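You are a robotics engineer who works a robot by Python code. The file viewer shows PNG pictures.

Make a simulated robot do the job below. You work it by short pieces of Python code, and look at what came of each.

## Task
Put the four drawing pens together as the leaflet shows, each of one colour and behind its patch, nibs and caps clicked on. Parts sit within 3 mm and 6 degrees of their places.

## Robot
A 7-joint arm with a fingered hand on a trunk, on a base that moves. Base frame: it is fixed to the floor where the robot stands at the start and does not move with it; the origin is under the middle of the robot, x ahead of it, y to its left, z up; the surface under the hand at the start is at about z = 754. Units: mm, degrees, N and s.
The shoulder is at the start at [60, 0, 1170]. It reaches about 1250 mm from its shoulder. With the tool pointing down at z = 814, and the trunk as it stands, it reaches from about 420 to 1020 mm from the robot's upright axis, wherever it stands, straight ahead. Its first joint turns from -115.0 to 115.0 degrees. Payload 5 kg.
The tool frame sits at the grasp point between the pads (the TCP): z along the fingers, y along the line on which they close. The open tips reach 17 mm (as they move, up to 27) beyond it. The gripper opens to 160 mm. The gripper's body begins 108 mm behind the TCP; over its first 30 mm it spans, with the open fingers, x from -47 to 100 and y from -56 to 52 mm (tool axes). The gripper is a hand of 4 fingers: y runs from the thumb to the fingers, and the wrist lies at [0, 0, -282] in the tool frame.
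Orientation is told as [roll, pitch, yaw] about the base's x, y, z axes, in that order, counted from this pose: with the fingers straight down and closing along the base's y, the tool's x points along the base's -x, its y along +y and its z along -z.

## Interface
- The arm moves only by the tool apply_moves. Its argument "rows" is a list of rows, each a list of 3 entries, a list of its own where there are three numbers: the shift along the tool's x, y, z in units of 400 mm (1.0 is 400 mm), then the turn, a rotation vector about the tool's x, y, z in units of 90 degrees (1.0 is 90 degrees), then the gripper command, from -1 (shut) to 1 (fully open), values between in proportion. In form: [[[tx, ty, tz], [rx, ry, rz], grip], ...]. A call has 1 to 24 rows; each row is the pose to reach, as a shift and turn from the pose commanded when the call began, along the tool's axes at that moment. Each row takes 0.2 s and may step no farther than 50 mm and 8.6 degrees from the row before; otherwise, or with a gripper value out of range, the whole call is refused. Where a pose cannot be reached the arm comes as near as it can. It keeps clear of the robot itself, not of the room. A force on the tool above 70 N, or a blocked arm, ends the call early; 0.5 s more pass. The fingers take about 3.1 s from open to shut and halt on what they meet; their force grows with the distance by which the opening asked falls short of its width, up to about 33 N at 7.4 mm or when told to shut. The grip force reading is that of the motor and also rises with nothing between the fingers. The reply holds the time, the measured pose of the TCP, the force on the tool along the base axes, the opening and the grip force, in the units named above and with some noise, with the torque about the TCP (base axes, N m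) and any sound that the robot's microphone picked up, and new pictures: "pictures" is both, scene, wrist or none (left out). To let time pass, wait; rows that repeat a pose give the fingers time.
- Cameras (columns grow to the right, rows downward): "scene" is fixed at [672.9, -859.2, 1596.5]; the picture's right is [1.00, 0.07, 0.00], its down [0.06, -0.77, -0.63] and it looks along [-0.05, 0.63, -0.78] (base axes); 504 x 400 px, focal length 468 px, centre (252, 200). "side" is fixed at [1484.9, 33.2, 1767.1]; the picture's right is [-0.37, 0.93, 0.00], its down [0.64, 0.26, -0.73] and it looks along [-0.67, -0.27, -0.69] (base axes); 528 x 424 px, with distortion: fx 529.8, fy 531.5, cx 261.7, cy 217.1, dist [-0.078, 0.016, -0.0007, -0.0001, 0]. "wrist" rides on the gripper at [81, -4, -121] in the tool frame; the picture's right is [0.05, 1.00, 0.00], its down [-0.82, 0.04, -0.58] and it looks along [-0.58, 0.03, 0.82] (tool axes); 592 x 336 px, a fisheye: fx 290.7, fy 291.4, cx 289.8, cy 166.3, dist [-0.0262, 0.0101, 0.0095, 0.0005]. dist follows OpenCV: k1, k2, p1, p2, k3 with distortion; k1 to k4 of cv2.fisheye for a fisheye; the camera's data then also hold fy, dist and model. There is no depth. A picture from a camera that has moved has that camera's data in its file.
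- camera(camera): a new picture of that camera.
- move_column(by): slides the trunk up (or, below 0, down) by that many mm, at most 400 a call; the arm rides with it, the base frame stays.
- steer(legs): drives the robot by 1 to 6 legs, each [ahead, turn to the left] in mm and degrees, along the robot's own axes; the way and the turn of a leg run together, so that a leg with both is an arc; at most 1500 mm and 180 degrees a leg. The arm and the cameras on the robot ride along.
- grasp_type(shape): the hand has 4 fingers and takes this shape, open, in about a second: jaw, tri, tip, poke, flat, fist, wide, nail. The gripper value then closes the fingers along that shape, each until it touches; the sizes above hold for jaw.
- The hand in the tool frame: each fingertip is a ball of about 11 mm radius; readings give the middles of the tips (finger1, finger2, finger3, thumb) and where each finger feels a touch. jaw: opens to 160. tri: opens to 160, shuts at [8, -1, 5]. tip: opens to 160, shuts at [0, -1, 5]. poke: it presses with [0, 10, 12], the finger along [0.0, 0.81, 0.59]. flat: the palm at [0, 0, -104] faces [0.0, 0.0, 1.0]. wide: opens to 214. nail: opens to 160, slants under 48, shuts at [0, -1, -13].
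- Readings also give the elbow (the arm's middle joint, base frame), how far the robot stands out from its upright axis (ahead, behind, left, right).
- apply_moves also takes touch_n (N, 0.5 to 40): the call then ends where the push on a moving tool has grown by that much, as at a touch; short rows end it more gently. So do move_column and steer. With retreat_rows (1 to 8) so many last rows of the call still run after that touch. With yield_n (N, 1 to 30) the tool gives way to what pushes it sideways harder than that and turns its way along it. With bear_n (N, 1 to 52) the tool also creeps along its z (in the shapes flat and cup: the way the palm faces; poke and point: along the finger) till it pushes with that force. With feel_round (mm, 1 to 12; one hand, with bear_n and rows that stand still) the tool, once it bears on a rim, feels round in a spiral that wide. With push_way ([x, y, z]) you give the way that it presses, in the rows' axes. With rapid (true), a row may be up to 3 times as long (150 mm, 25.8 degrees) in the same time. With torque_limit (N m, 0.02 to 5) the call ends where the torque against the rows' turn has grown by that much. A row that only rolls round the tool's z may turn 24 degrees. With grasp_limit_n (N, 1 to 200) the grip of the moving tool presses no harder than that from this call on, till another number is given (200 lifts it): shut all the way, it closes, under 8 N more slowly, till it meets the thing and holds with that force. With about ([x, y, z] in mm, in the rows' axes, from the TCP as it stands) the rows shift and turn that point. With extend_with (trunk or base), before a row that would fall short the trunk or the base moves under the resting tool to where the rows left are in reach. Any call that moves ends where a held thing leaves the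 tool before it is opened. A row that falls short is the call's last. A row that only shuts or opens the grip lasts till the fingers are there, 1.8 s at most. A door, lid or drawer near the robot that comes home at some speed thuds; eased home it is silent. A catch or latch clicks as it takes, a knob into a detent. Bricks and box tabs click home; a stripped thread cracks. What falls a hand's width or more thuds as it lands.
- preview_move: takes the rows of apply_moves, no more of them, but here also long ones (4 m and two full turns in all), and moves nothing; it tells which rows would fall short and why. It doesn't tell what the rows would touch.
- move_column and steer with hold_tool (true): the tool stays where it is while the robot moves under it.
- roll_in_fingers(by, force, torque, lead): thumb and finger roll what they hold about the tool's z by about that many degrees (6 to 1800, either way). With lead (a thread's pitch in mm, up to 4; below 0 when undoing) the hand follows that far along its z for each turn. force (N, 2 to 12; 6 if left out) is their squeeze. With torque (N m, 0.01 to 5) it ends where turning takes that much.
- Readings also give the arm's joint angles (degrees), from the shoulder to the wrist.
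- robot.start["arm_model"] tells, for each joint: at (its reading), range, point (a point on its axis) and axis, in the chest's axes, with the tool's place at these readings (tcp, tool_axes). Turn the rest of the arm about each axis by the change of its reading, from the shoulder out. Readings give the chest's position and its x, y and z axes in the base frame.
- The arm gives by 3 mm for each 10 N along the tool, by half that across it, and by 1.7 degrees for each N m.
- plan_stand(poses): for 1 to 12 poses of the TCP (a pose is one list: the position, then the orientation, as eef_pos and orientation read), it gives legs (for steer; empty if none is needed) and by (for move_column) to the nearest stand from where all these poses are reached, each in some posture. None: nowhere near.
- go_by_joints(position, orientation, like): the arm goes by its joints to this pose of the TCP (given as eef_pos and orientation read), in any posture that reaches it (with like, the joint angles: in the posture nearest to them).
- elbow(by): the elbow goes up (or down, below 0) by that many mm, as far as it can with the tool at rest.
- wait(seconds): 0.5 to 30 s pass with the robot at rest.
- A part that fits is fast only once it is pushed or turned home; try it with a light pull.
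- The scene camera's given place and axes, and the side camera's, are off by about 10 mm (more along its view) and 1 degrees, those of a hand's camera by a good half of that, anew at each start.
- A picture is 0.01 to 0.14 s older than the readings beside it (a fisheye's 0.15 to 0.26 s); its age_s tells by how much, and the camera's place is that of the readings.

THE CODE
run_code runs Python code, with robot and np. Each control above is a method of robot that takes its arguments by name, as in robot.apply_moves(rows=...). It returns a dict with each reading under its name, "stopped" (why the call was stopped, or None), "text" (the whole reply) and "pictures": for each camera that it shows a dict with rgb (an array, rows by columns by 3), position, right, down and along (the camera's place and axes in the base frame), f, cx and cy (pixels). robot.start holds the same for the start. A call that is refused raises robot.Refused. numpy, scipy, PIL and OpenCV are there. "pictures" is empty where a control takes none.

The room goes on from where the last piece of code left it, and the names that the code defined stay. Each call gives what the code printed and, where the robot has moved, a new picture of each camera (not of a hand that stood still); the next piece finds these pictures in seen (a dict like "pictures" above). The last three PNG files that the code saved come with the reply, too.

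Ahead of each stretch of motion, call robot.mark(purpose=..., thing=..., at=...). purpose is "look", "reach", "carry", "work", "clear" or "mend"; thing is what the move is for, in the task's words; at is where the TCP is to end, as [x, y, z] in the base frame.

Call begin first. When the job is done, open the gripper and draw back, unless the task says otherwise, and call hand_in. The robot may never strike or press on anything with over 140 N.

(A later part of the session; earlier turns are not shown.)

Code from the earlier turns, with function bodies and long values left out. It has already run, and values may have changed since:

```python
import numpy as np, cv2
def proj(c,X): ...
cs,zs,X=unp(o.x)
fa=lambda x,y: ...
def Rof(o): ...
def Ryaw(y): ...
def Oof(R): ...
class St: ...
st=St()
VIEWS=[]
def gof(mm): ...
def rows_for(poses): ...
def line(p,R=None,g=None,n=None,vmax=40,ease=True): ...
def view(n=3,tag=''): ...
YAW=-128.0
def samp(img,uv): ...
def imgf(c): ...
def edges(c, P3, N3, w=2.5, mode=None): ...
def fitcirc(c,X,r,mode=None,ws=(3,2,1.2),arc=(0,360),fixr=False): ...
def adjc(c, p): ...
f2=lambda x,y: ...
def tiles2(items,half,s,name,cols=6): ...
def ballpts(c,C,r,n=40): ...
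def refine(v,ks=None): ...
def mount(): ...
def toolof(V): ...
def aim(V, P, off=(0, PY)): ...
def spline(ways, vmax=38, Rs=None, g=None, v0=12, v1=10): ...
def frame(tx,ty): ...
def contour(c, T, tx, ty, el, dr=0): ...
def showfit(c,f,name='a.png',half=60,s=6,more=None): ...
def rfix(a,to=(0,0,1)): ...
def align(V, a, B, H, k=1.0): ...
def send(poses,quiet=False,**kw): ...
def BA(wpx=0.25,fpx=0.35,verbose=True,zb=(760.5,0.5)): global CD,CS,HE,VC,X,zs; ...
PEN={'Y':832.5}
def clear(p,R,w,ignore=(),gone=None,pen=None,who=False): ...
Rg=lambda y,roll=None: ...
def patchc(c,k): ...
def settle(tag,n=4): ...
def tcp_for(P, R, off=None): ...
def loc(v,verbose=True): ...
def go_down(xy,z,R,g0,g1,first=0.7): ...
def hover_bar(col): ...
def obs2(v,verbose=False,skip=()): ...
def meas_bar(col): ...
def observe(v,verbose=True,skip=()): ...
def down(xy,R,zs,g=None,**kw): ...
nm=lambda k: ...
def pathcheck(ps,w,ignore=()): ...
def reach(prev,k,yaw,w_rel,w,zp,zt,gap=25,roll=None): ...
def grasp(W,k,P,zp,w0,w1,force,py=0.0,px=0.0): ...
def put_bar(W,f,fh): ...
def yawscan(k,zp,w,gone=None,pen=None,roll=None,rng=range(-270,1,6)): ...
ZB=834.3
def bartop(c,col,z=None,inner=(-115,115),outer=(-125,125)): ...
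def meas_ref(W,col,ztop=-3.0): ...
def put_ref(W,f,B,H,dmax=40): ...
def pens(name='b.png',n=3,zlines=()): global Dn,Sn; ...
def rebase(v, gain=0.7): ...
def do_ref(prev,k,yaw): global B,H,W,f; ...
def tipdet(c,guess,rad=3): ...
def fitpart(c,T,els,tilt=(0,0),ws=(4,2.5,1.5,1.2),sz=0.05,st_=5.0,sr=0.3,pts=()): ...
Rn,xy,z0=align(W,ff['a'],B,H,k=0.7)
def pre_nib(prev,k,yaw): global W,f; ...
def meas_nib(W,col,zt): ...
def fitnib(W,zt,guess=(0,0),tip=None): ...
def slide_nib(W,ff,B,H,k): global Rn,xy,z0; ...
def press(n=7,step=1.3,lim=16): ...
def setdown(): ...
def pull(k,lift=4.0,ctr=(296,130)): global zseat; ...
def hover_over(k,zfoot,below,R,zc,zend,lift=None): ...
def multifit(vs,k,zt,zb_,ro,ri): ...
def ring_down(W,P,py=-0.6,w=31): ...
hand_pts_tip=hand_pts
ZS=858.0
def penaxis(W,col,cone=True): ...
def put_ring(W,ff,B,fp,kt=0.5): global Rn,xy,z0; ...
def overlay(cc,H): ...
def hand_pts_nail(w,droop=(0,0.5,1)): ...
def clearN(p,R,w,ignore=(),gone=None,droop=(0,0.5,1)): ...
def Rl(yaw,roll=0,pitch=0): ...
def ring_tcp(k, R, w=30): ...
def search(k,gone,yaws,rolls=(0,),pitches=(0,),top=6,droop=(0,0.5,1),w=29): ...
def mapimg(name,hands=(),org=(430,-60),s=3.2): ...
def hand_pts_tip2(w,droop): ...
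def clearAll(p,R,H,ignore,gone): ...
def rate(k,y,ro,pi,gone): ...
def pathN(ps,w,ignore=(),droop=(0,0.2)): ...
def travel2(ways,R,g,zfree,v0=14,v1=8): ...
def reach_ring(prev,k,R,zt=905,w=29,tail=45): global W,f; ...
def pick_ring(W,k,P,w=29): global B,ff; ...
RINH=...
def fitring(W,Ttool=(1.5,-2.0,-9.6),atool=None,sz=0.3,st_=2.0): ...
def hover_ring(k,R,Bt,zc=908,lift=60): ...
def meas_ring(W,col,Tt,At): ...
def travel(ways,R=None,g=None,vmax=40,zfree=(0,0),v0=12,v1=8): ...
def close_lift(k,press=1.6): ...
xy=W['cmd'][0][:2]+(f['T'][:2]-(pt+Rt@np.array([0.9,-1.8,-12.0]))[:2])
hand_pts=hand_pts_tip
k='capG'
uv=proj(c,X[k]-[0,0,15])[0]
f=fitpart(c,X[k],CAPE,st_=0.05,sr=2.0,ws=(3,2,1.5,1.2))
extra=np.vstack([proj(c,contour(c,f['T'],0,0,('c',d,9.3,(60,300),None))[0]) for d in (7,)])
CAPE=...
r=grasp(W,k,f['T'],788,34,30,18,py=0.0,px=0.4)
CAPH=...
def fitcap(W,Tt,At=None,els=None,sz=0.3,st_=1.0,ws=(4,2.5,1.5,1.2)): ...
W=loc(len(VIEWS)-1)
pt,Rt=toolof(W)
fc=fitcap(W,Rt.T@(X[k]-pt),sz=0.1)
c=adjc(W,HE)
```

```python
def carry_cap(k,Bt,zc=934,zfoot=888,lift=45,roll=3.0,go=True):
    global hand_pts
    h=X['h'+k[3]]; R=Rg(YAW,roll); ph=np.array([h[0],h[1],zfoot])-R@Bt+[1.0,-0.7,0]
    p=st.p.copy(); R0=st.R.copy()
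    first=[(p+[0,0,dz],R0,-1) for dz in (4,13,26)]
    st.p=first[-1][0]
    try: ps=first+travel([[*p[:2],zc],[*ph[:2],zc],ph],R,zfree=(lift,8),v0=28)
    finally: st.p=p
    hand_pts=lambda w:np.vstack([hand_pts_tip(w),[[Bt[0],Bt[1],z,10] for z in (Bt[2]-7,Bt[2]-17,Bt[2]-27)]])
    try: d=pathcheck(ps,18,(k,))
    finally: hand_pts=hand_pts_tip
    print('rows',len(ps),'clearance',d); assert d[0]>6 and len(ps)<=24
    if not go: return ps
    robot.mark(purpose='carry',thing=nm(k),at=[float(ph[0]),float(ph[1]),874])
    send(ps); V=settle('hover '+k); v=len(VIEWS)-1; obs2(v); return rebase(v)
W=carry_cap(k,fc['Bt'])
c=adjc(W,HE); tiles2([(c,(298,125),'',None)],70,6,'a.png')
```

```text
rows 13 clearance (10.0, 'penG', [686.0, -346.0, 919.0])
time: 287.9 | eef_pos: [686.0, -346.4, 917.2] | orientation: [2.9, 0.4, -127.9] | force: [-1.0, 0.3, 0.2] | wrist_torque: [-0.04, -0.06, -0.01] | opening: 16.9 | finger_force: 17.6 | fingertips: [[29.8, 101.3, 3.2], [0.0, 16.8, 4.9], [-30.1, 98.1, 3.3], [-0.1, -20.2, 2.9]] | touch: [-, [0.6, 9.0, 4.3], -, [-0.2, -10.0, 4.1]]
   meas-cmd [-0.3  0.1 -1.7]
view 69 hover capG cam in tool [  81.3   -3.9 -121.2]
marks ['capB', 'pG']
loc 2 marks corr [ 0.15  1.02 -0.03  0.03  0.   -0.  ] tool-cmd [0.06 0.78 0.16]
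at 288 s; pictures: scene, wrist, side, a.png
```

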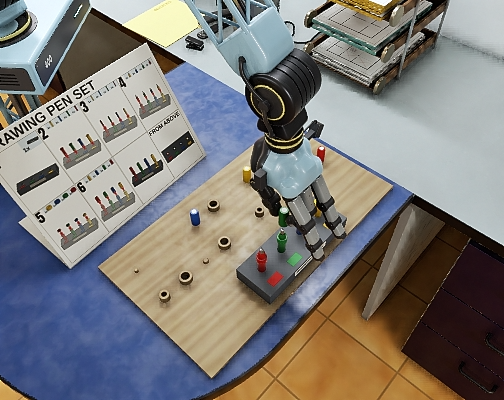

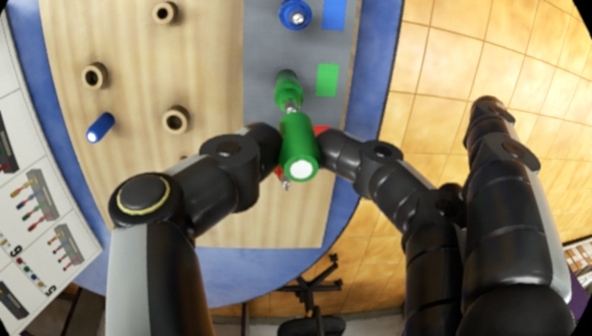

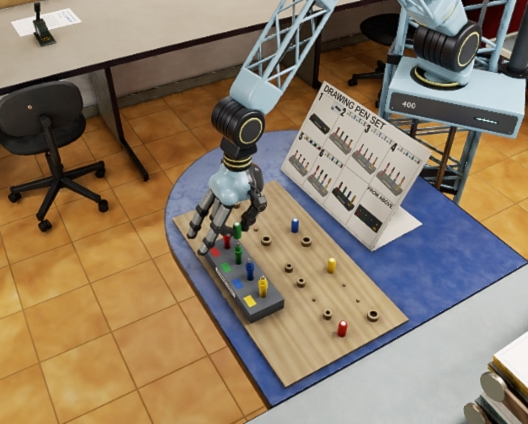

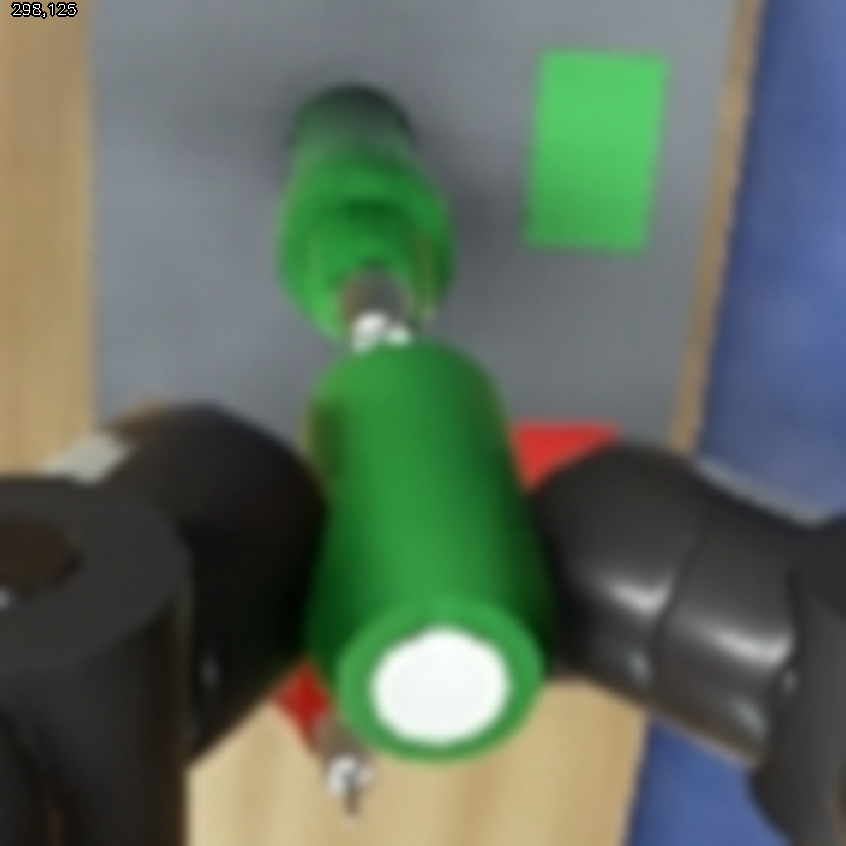

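```python
def penaxis2(W,col):
    c=adjc(W,HE); h=X['h'+col]
    els=[('fl',('c',ZS-ZB,10.15,(50,95),None)),('fl',('c',ZS-ZB,10.15,(-95,-50),None)),('b',('s',42,56,8.0,1,None)),('b',('s',42,56,8.0,-1,None)),
         ('cone',('c',0,4.75,(-80,80),None)),('bf',('c',ZS-798.3,8.0,(-70,70),None))]
    return fitpart(c,[h[0],h[1],ZS],els,ws=(4,2.5,1.5,1.2),sr=0.12,st_=1.5)
def meas_cap(W,col,fc):
    c=adjc(W,HE); f2=fitcap(W,fc['Tt'],fc['At'],sz=0.1); fp=penaxis2(W,col)
    print('sleeve top-hole',(fp['T']-X['h'+col]).round(2),fp['tilt'].round(2),fp['dr'],fp['rms'],'axis at holder',(fp['T']-fp['a']*(ZS-798.3)-X['h'+col]).round(2),'target-foot',(fp['T']-f2['B']).round(2))
    tiles2([(c,(296,125),'',None),(c,(296,125),'model',np.vstack([f2['m'],fp['m']]))],62,6,'a.png'); return f2,fp
print(RINH)
f2,fp=meas_cap(W,'G',fc)
```

```text
[('o', ('c', 0, 10.35, (125, 235), None)), ('o', ('c', 8.4, 10.35, (-70, 70), None)), ('i', ('c', 0, 6.95, (100, 260), (1, 1, 1))), ('i', ('c', 0, 6.95, (-65, 65), None)), ('i', ('c', 8.4, 6.95, (135, 225), None))]
top [-0.91  0.12 -9.7 ] foot [-0.56 -1.61 30.86] tilt [-0.92 -0.26] {'dot': 0.06, 'foot': 0.01, 's': 0.01, 'top': 0.02} [0.08, 0.0, 0.09, 0.1, 0.04]
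sleeve top-hole [ 0.18  0.31 59.68] [0.76 0.88] {'b': 0.04, 'bf': 1.13, 'cone': -0.02, 'fl': -0.04} [0.32, 0.19, 0.09, 0.0, 0.13, 0.03] axis at holder [-0.61 -0.61 -0.  ] target-foot [ -1.28   0.33 -29.95]
at 288 s; pictures: a.png
```

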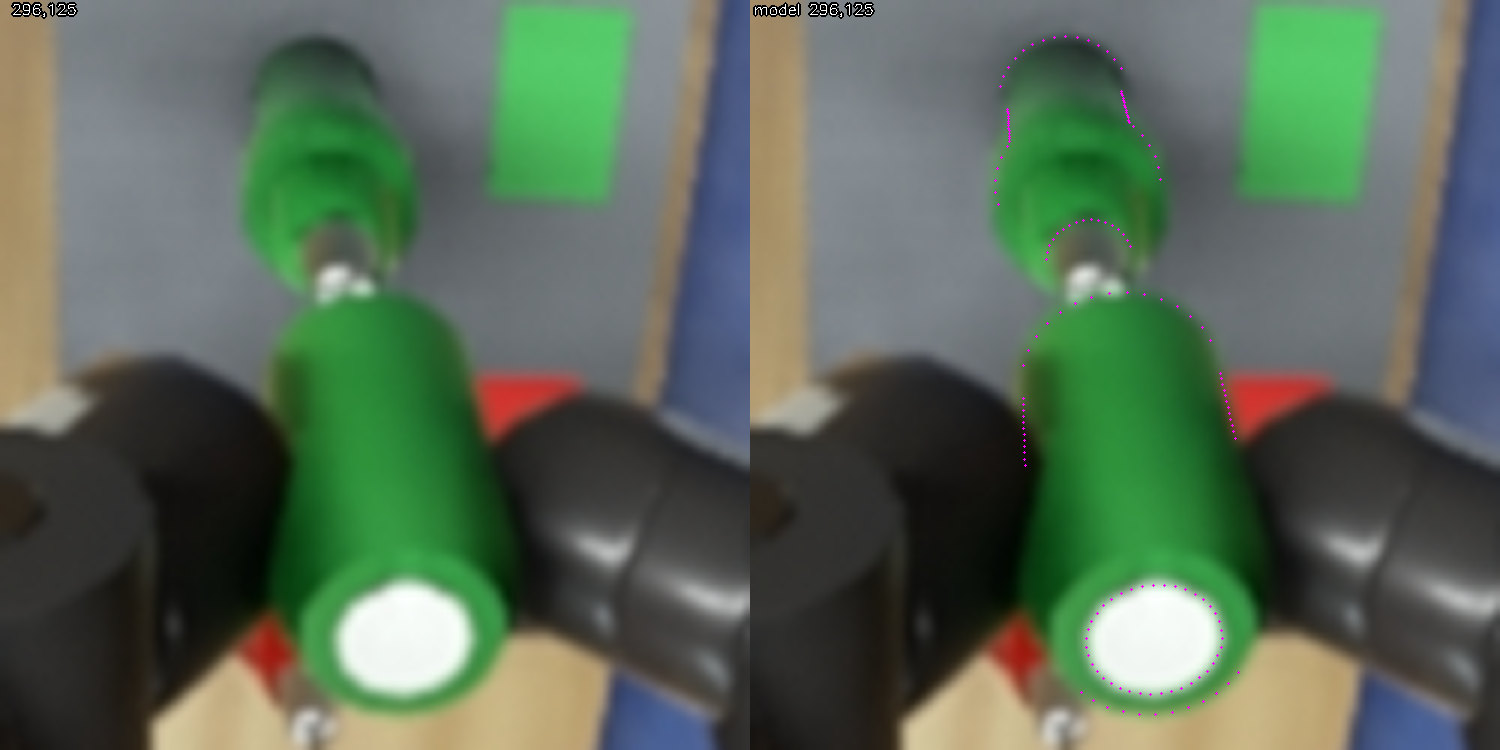

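```python
def slide_cap(W,f2,fp,kt=0.8):
    global xy,Rn,z0
    Rn,xy,z0=align(W,f2['a'],f2['B'],fp['T']-2*fp['a'],k=kt); z0+=2; print(Oof(Rn).round(1),(xy-st.p[:2]).round(1),z0)
    r=down(xy,Rn,z0+np.array([25,20,15,10,6,3,0.5,-2,-4.5,-7,-9.5,-11.5,-13.3,-15,-16.5,-18]),touch_n=6)
    print('depth',z0-r['eef_pos'][2],z0-st.p[2]); return r
r=slide_cap(W,f2,fp)
print(r['text'][-300:])
```

```text
[   2.5   -0.6 -128. ] [-0.9  0.4] 888.7382050061411
time: 292.1 | eef_pos: [684.6, -346.4, 873.1] | orientation: [2.7, -0.7, -127.9] | force: [0.3, -0.8, 4.3] | wrist_torque: [0.03, -0.01, -0.01] | opening: 17.3 | finger_force: 18.4 | fingertips: [[29.7, 107.2, -0.4], [0.0, 16.8, 4.9], [-30.1, 98.1, 3.3], [-0.1, -20.2, 2.9]] | touch: [-, [0.2, 8.6, 5.6], -, [0.0, -10.4, 3.1]]
   meas-cmd [-0.8 -0.3  2.4]
depth 15.638205006141106 18.0
 1490.5]
joints allow a turn about the tool's z of: [210.0, -230.0]
trunk travel left (down, up): [-525.0, 465.0]
robot x, y, heading: [0.1, 1.3, -0.1]
stands out: [805.0, 310.0, 350.0, 448.0]
chest position: [-0.2, -1.2, 1170.7]
chest axes: [[1.0, 0.0, 0.0001], [0.0, 1.0, 0.0], [-0.0001, 0.0, 1.0]]
at 292 s; pictures: scene, wrist, side
```

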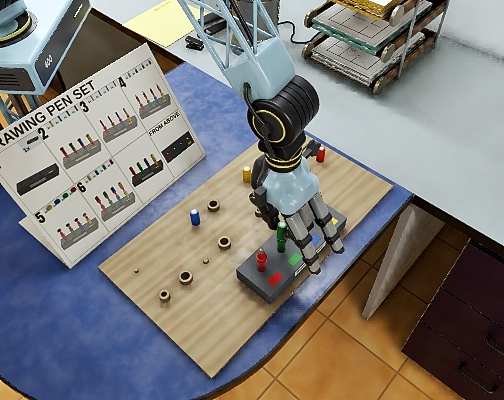

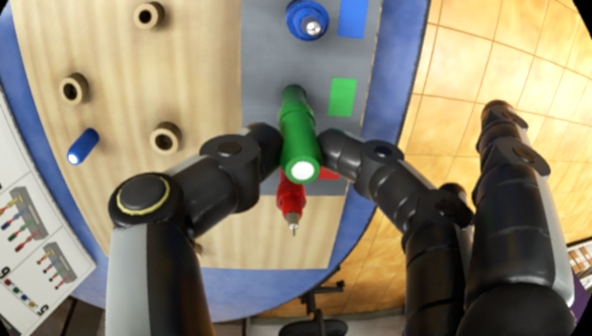

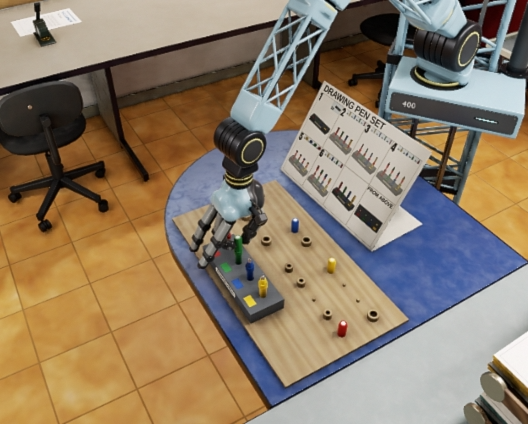

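```python
V=view(2,'slid '+k); Vs=V
robot.mark(purpose='work',thing=nm(k),at=[float(xy[0]),float(xy[1]),float(st.p[2]-2)])
r=press(n=6,step=1.3,lim=14); print('snap' in r['text'], [l for l in r['text'].split('\n') if 'heard' in l], z0-r['eef_pos'][2])
V=view(2,'pressed '+k)
tiles2([(Vs,(296,130),'slid',None),(V,(296,130),'pressed',None)],58,6,'a.png')
```

```text
view 70 slid capG cam in tool [  80.7   -3.9 -119.8]
time: 293.9 | eef_pos: [686.3, -345.8, 869.8] | orientation: [2.9, -0.6, -127.9] | force: [1.3, 0.4, 18.5] | wrist_torque: [-0.04, -0.03, 0.01] | opening: 18.3 | finger_force: 17.9 | fingertips: [[29.7, 107.2, -0.4], [-0.4, 17.1, 5.4], [-30.1, 98.1, 3.3], [0.5, -19.0, 1.8]] | touch: [-, [0.2, 10.8, 4.7], -, [0.3, -9.2, 3.4]] | heard: snap
   meas-cmd [0.9 0.3 6.9]
True ['heard: snap'] 18.938205006141175
view 71 pressed capG cam in tool [  80.3   -5.3 -120. ]
at 294 s; pictures: scene, wrist, side, a.png
```

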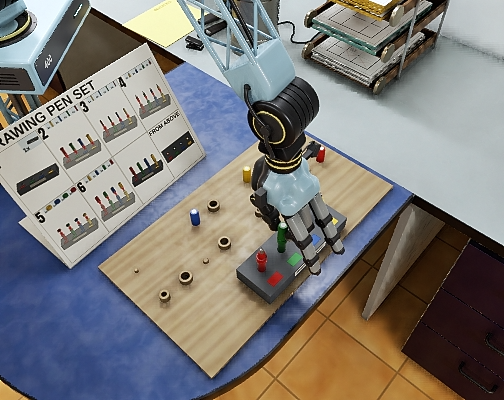

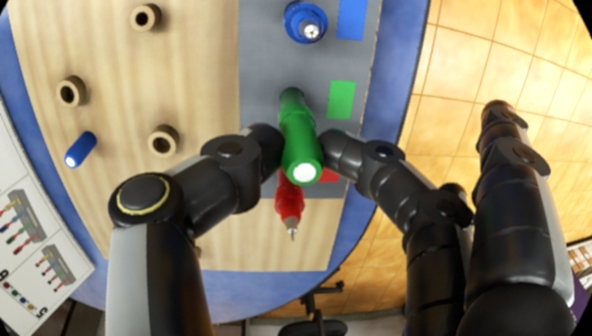

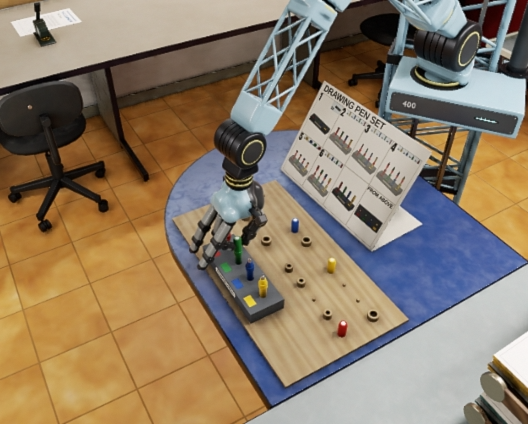

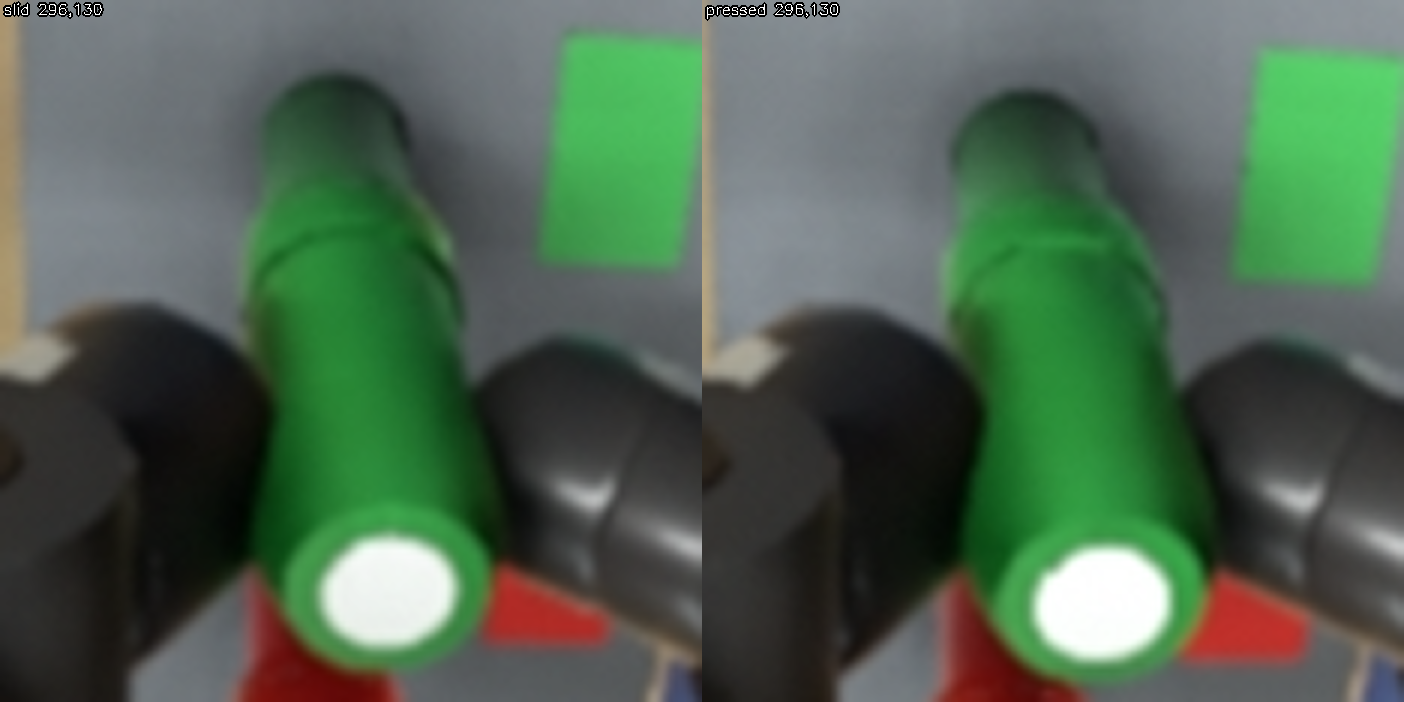

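```python
pull(k,lift=4.5); print(zseat)
```

```text
time: 294.9 | eef_pos: [683.7, -345.0, 875.2] | orientation: [2.6, -0.8, -127.9] | force: [-1.1, -0.2, -0.5] | wrist_torque: [-0.02, -0.01, 0.02] | opening: 17.8 | finger_force: 17.6 | fingertips: [[29.7, 107.2, -0.4], [-0.4, 17.1, 5.4], [-30.1, 98.1, 3.3], [0.1, -19.5, 2.7]] | touch: [-, [0.4, 9.3, 4.4], -, [0.2, -10.1, 2.7]]
   meas-cmd [-1.7  1.1 -0.9]
view 72 pull capG cam in tool [  80.8   -3.2 -119.9]
871.5882050061412
at 295 s; pictures: scene, wrist, side, a.png
```

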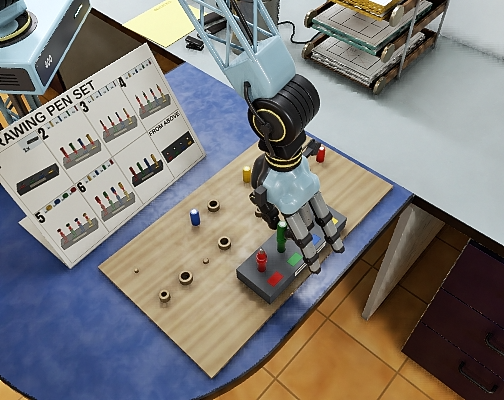

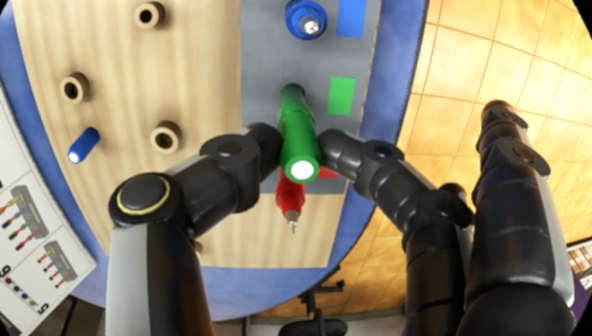

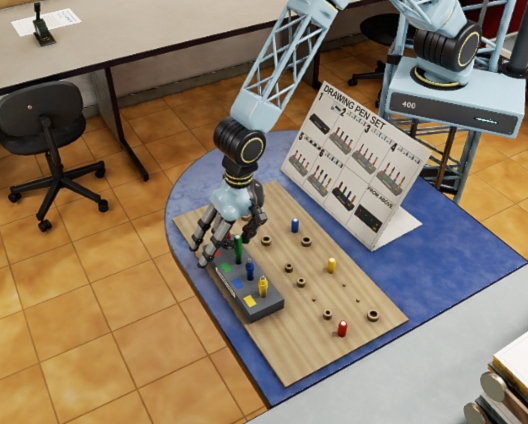

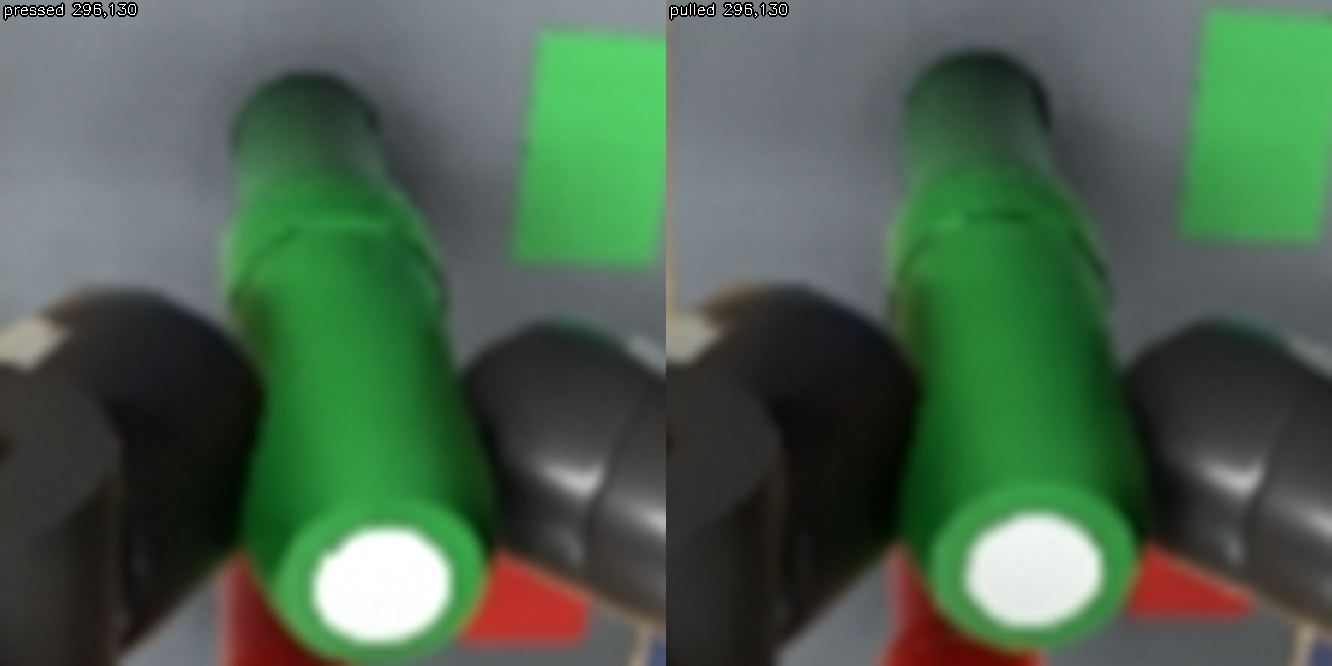

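```python
def reach_cap(prev,k,yaw,zt=922,w=34,roll=3.0,go=True):
    PEN[prev[3]]=884
    p=st.p.copy(); R0=st.R.copy(); g0=st.g
    R=Rg(yaw,roll); ph=tcp_for([*X[k][:2],X[k][2]+25],R)
    first=[(p+[0,0,dz],R0,gof(w)) for dz in (6,19)]
    st.p=first[-1][0]; st.g=gof(w)
    try:
        ps=travel([[*p[:2],zt],[*ph[:2],zt-15],ph],R,gof(w),zfree=(15,0),v0=24)
    finally: st.p=p; st.g=g0
    ps=first+ps
    d=pathcheck(ps,w,(k,)); print('rows',len(ps),'clearance',d); assert d[0]>3.5 and len(ps)<=24
    if not go: return ps
    robot.mark(purpose='clear',thing=nm(prev),at=[float(p[0]),float(p[1]),zt])
    send([(p,R0,gof(w))],quiet=True)
    robot.mark(purpose='reach',thing=nm(k),at=[float(a) for a in tcp_for([*X[k][:2],788],R)])
    send(ps); V=settle('pre '+k); obs2(len(VIEWS)-1); return rebase(len(VIEWS)-1)
def see_cap(W,k,els=None):
    c=adjc(W,HE); f=fitpart(c,X[k],CAPE if els is None else els,st_=0.05,sr=0.15,ws=(4,2.5,1.5,1.2)); uv=tuple(proj(c,X[k]-[0,0,15])[0])
    print('cap-map',(f['T']-X[k]).round(2),f['tilt'].round(2),f['dr'],f['rms'])
    tiles2([(c,uv,'',None),(c,uv,'model',f['m'])],35,8,'a.png'); return f
r=down(xy,Rn,[zseat+1.5,zseat+0.2])
ps=reach_cap('capG','capB',-83,go=False); print([p_.round(0).tolist() for p_,_,_ in ps])
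```

```text
time: 296.0 | eef_pos: [684.4, -345.2, 872.0] | orientation: [2.6, -0.8, -127.9] | force: [-0.6, -0.8, 0.6] | wrist_torque: [-0.01, -0.02, 0.03] | opening: 17.8 | finger_force: 18.0 | fingertips: [[29.7, 107.2, -0.4], [-0.4, 17.1, 5.4], [-30.1, 98.1, 3.3], [0.1, -19.5, 2.7]] | touch: [-, [0.1, 9.1, 5.4], -, [0.3, -10.7, 3.0]]
   meas-cmd [-1.   0.9  0.2]
rows 12 clearance (5.2, 'penG', [685.0, -346.0, 886.0])
[[685.0, -346.0, 878.0], [685.0, -346.0, 891.0], [685.0, -346.0, 911.0], [659.0, -335.0, 920.0], [623.0, -320.0, 917.0], [587.0, -304.0, 914.0], [551.0, -289.0, 912.0], [515.0, -274.0, 909.0], [492.0, -264.0, 886.0], [492.0, -264.0, 858.0], [492.0, -264.0, 840.0], [492.0, -264.0, 832.0]]
at 296 s; pictures: scene, wrist, side
```

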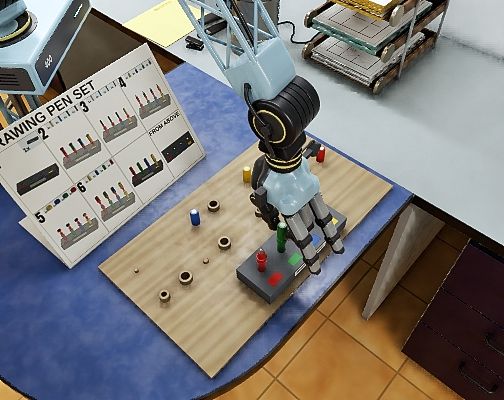

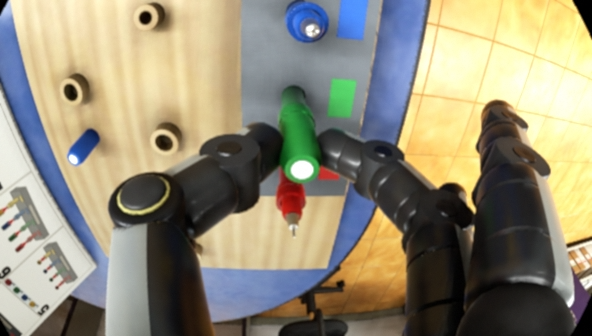

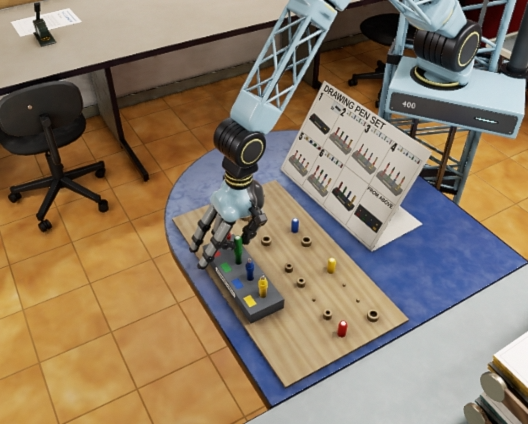

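```python
k='capB'; W=reach_cap('capG',k,-83,zt=932); f=see_cap(W,k)
```

```text
rows 13 clearance (5.2, 'penG', [685.0, -346.0, 886.0])
time: 300.9 | eef_pos: [492.5, -263.5, 831.4] | orientation: [3.1, 0.2, -83.2] | force: [-1.0, -0.2, -0.5] | wrist_torque: [-0.03, 0.01, -0.01] | opening: 34.4 | finger_force: 0.0 | fingertips: [[29.2, 123.3, -14.7], [-0.6, 27.3, 6.0], [-30.2, 125.1, -15.1], [0.1, -30.7, 4.3]]
   meas-cmd [ 0.2  0.6 -1. ]
view 73 pre capB cam in tool [  81.4   -5.4 -120.7]
marks ['capB']
loc 1 marks corr [ 0.32 -0.16 -0.23  0.    0.   -0.  ] tool-cmd [-0.79  0.64  0.13]
cap-map [-0.01 -0.03  0.  ] [0.01 0.  ] {'dot': 0.15, 'foot': 0.12, 's': 0.29, 'top': -2.05} [0.12, 0.05, 0.04, 0.06, 0.13]
at 301 s; pictures: scene, wrist, side, a.png
```

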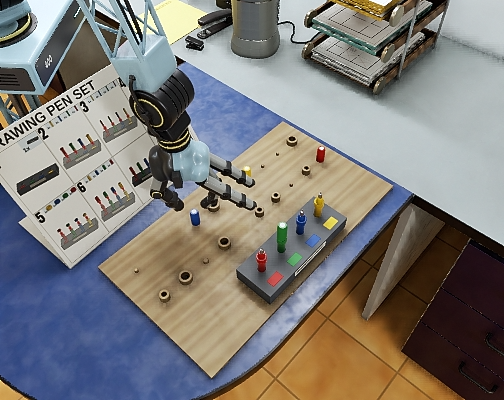

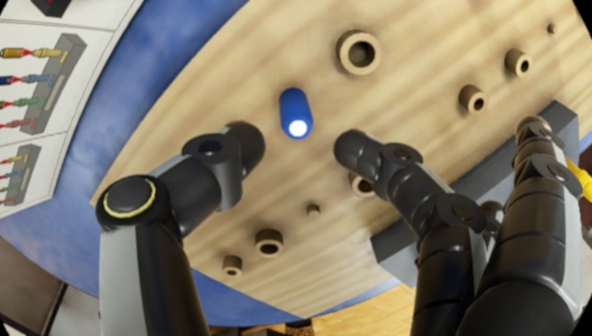

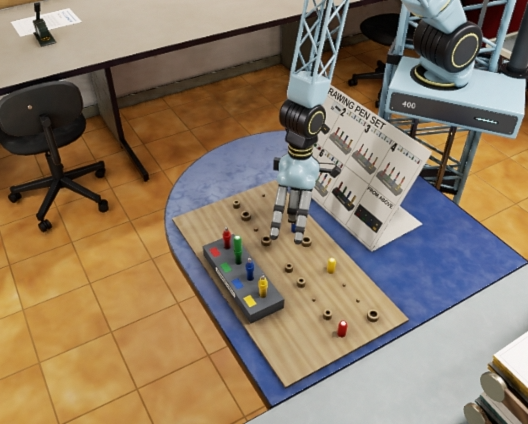

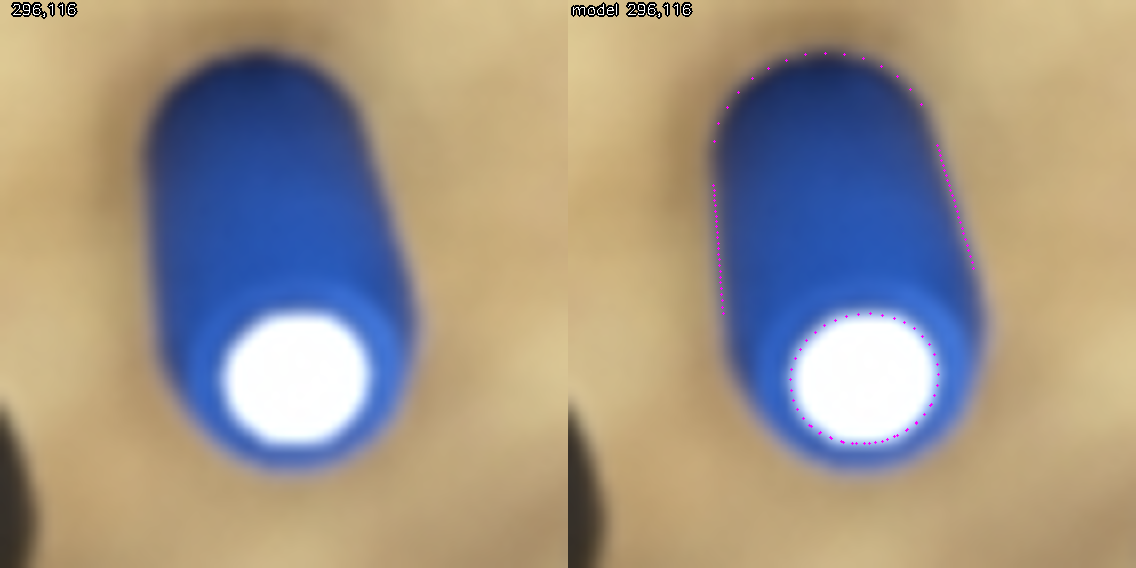

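```python
CAPE=CAPE[:4]; CAPH=CAPH[:4]
def pinch_cap(W,k,f):
    r=grasp(W,k,f['T'],788,34,30,18,py=0.0,px=0.7)
    assert 14<r['opening']<20
    V=view(3,'pinch '+k); obs2(len(VIEWS)-1); W=loc(len(VIEWS)-1); pt,Rt=toolof(W)
    print(Rt.T@(X[k]-pt))
    fc=fitcap(W,[0,0,(Rt.T@(X[k]-pt))[2]],sz=0.1)
    c=adjc(W,HE); tiles2([(c,(298,148),'',None),(c,(298,148),'model',fc['m'])],45,7,'a.png'); return fc
fc=pinch_cap(W,k,f)
```

```text
correction [  1.2  -1.3 -39.8] clearance (19.8, 'colbarG')
time: 304.0 | eef_pos: [493.7, -265.1, 791.2] | orientation: [3.1, 0.2, -83.2] | force: [-0.4, 0.1, -0.3] | wrist_torque: [-0.02, -0.03, 0.0] | opening: 16.0 | finger_force: 18.2 | fingertips: [[29.1, 109.1, -1.5], [0.0, 17.7, 5.7], [-30.0, 110.7, -3.4], [0.2, -18.6, 3.5]] | touch: [-, [0.9, 9.7, 4.2], -, [-0.6, -9.3, 4.0]]
   meas-cmd [ 0.2  0.4 -1.2]
view 74 pinch capB cam in tool [  81.4   -5.2 -119.7]
marks []
loc 0 marks corr [ 0.46 -0.14  0.37  0.    0.    0.  ] tool-cmd [-0.75  0.21 -0.6 ]
[  1.19451379   0.89045864 -11.08051752]
top [ -0.1    1.54 -11.03] foot [ 0.23 -0.96 29.5 ] tilt [ 0.49 -0.54] {'dot': 0.09, 'foot': 0.02, 's': 0.04} [0.14, 0.0, 0.06, 0.22]
at 304 s; pictures: scene, wrist, side, a.png
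```

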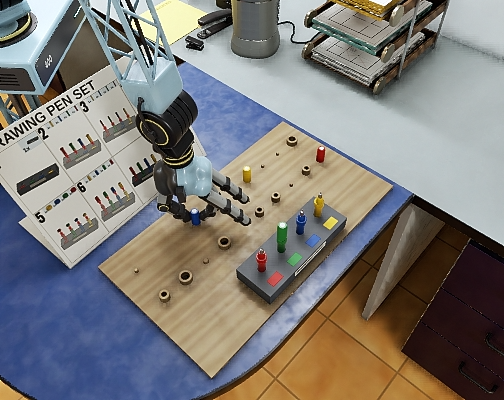

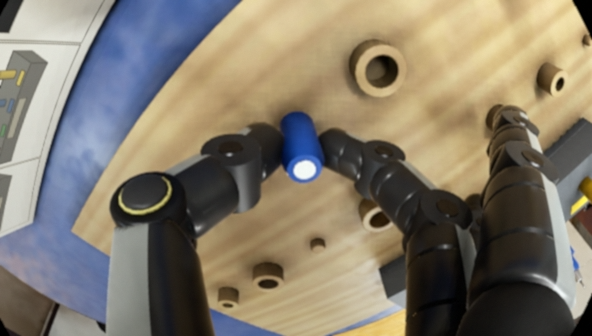

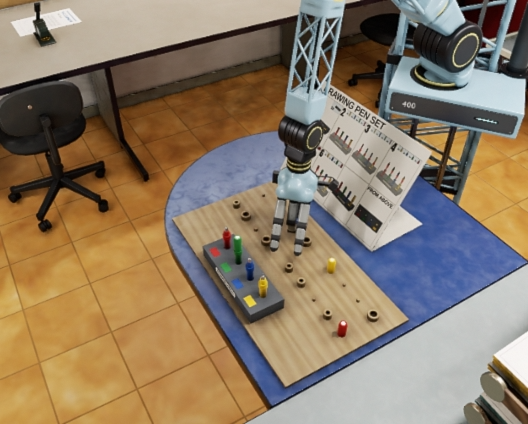

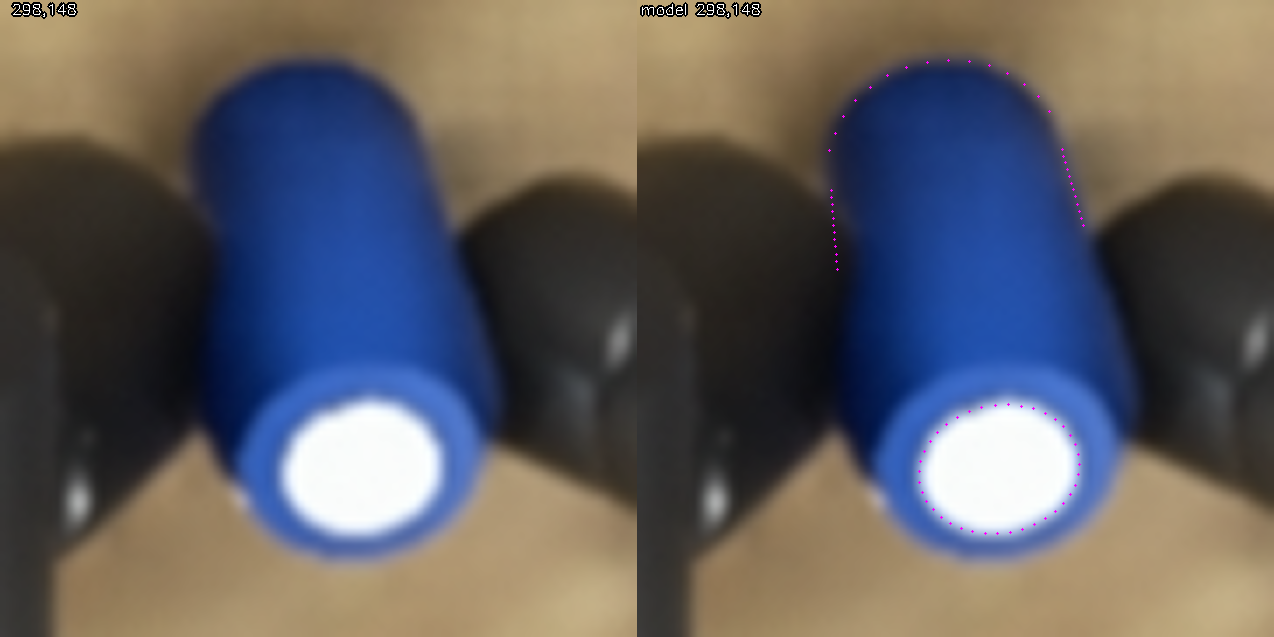

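```python
fc['Tt']=fc['Tt']+np.array([-0.5,0,0.8]); fc['Bt']=fc['Bt']+np.array([-0.4,0,0.8])
W=carry_cap(k,fc['Bt'],zc=938); f2,fp=meas_cap(W,'B',fc)
```

```text
rows 15 clearance (10.0, 'penB', [722.0, -299.0, 918.0])
time: 307.7 | eef_pos: [721.5, -298.7, 917.7] | orientation: [3.2, 0.0, -127.9] | force: [0.6, 1.1, -0.5] | wrist_torque: [0.02, -0.03, 0.01] | opening: 15.9 | finger_force: 18.1 | fingertips: [[30.2, 100.9, 1.6], [0.0, 17.7, 5.7], [-30.2, 98.5, 3.3], [0.2, -18.6, 3.5]] | touch: [-, [-0.1, 10.2, 5.2], -, [-1.0, -9.7, 4.3]]
   meas-cmd [-0.7  0.4 -0.6]
view 75 hover capB cam in tool [  80.3   -2.9 -121.9]
marks ['pB']
loc 1 marks corr [ 0.07  0.91 -0.87  0.03  0.01 -0.01] tool-cmd [-1.04  0.33  0.59]
top [ -0.66   1.58 -10.25] foot [-0.15 -0.91 30.27] tilt [-0.15 -0.79] {'dot': 0.16, 'foot': 0.02, 's': 0.22} [0.19, 0.0, 0.13, 0.1]
sleeve top-hole [ 0.21 -0.57 59.68] [ 0.14 -0.72] {'b': 0.14, 'bf': 0.06, 'cone': -0.17, 'fl': -0.02} [0.17, 0.03, 0.38, 0.5, 0.06, 0.08] axis at holder [ 0.06  0.18 -0.01] target-foot [  0.15  -0.14 -30.96]
at 308 s; pictures: scene, wrist, side, a.png
```

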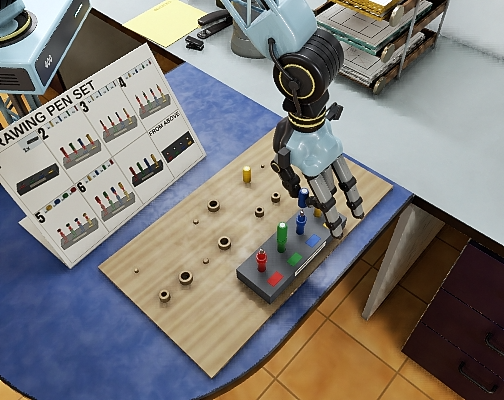

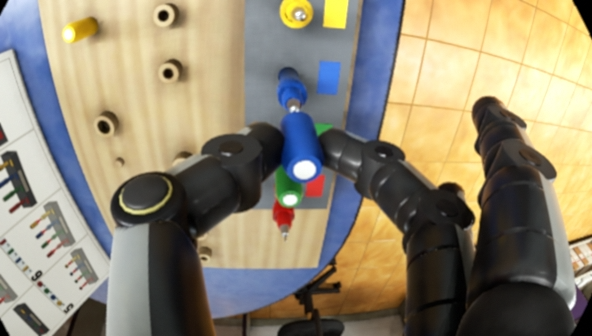

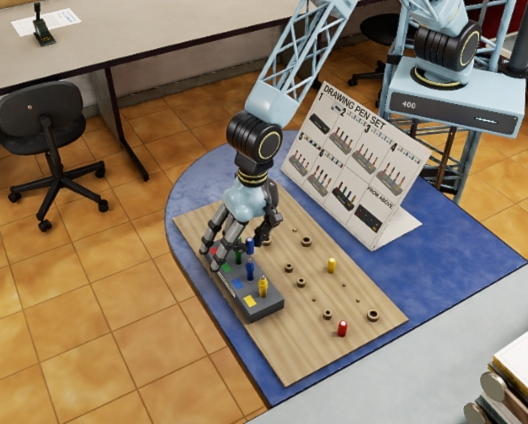

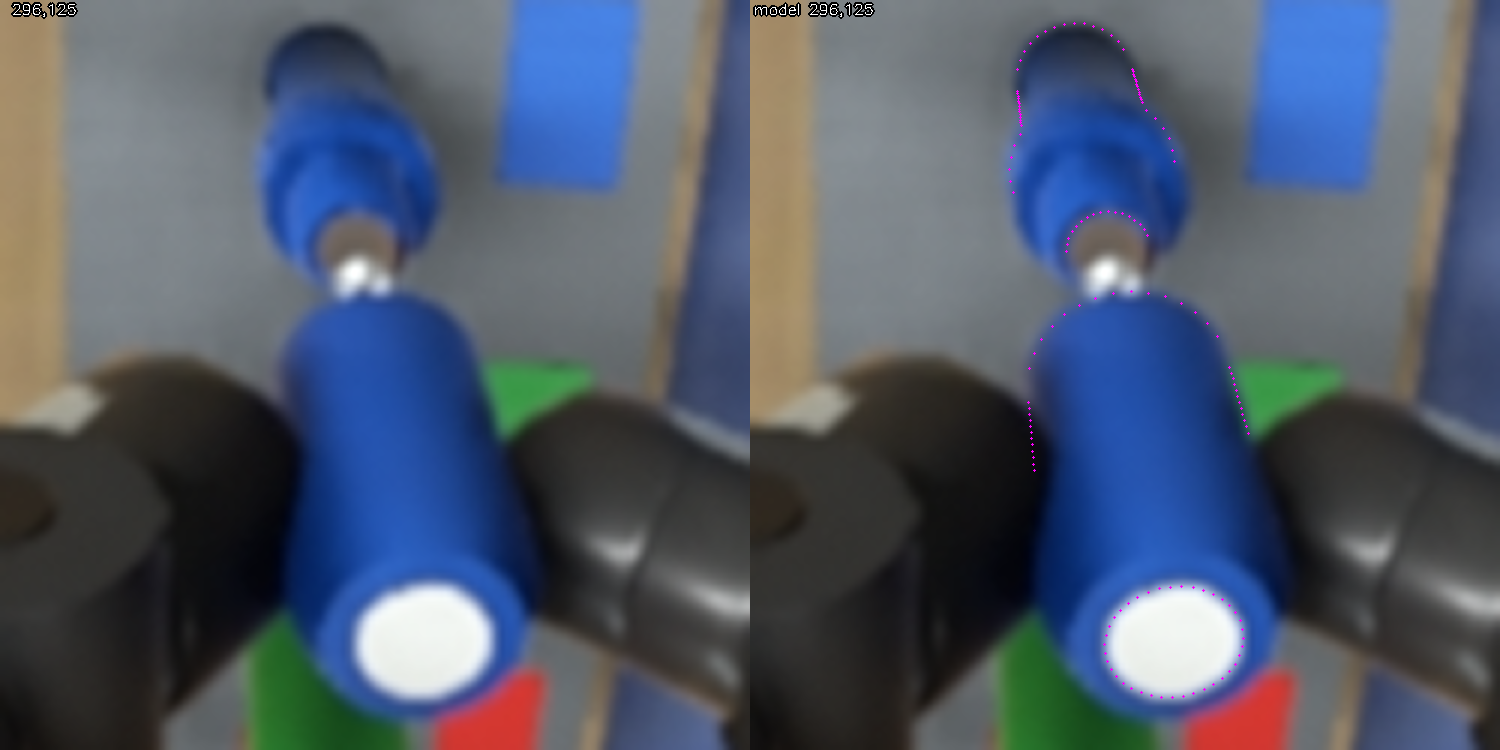

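```python
def seat_cap(k,W,f2,fp):
    r=slide_cap(W,f2,fp); dep=z0-r['eef_pos'][2]; sn='snap' in r['text']
    Vs=view(2,'slid '+k)
    if dep<12.5:
        print('stopped early'); tiles2([(Vs,(296,130),'slid',None)],58,6,'a.png'); return False
    robot.mark(purpose='work',thing=nm(k),at=[float(xy[0]),float(xy[1]),float(st.p[2]-2)])
    r=press(n=6,step=1.3,lim=14); sn=sn or 'snap' in r['text']; print('snap',sn,'depth',z0-r['eef_pos'][2])
    V=view(2,'pressed '+k)
    tiles2([(Vs,(296,130),'slid',None),(V,(296,130),'pressed',None)],58,6,'a.png'); return sn
sn=seat_cap(k,W,f2,fp)
```

```text
[   3.3   -0.6 -128. ] [0.2 0.2] 887.6784214478787
time: 312.2 | eef_pos: [722.4, -298.3, 871.5] | orientation: [3.2, -0.7, -128.0] | force: [-0.2, 0.5, 2.7] | wrist_torque: [0.03, -0.01, -0.01] | opening: 15.9 | finger_force: 17.4 | fingertips: [[30.2, 100.9, 1.6], [0.0, 17.7, 5.7], [-30.2, 98.5, 3.3], [0.2, -18.6, 3.5]] | touch: [-, [0.3, 10.3, 5.4], -, [-2.1, -9.1, 3.7]] | stopped in row 16: the force on the tool changed by as much as was asked; the commanded pose now lies on the row's line, as far along as the tool got
   meas-cmd [-0.   0.6  0. ]
depth 16.17842144787869 16.17842144787869
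view 76 slid capB cam in tool [  80.3   -3.3 -120.8]
time: 313.9 | eef_pos: [722.1, -298.1, 870.4] | orientation: [3.3, -0.7, -128.0] | force: [0.6, -0.3, 11.9] | wrist_torque: [-0.06, -0.01, -0.04] | opening: 16.0 | finger_force: 18.4 | fingertips: [[30.2, 100.9, 1.6], [-0.3, 16.9, 4.6], [-30.2, 98.5, 3.3], [0.2, -18.6, 3.5]] | touch: [-, [-0.1, 10.0, 4.6], -, [-1.1, -8.5, 3.9]] | heard: snap
   meas-cmd [-0.3  0.8  6.7]
snap True depth 17.278421447878713
view 77 pressed capB cam in tool [  80.1   -3.4 -119.6]
at 314 s; pictures: scene, wrist, side, a.png
```

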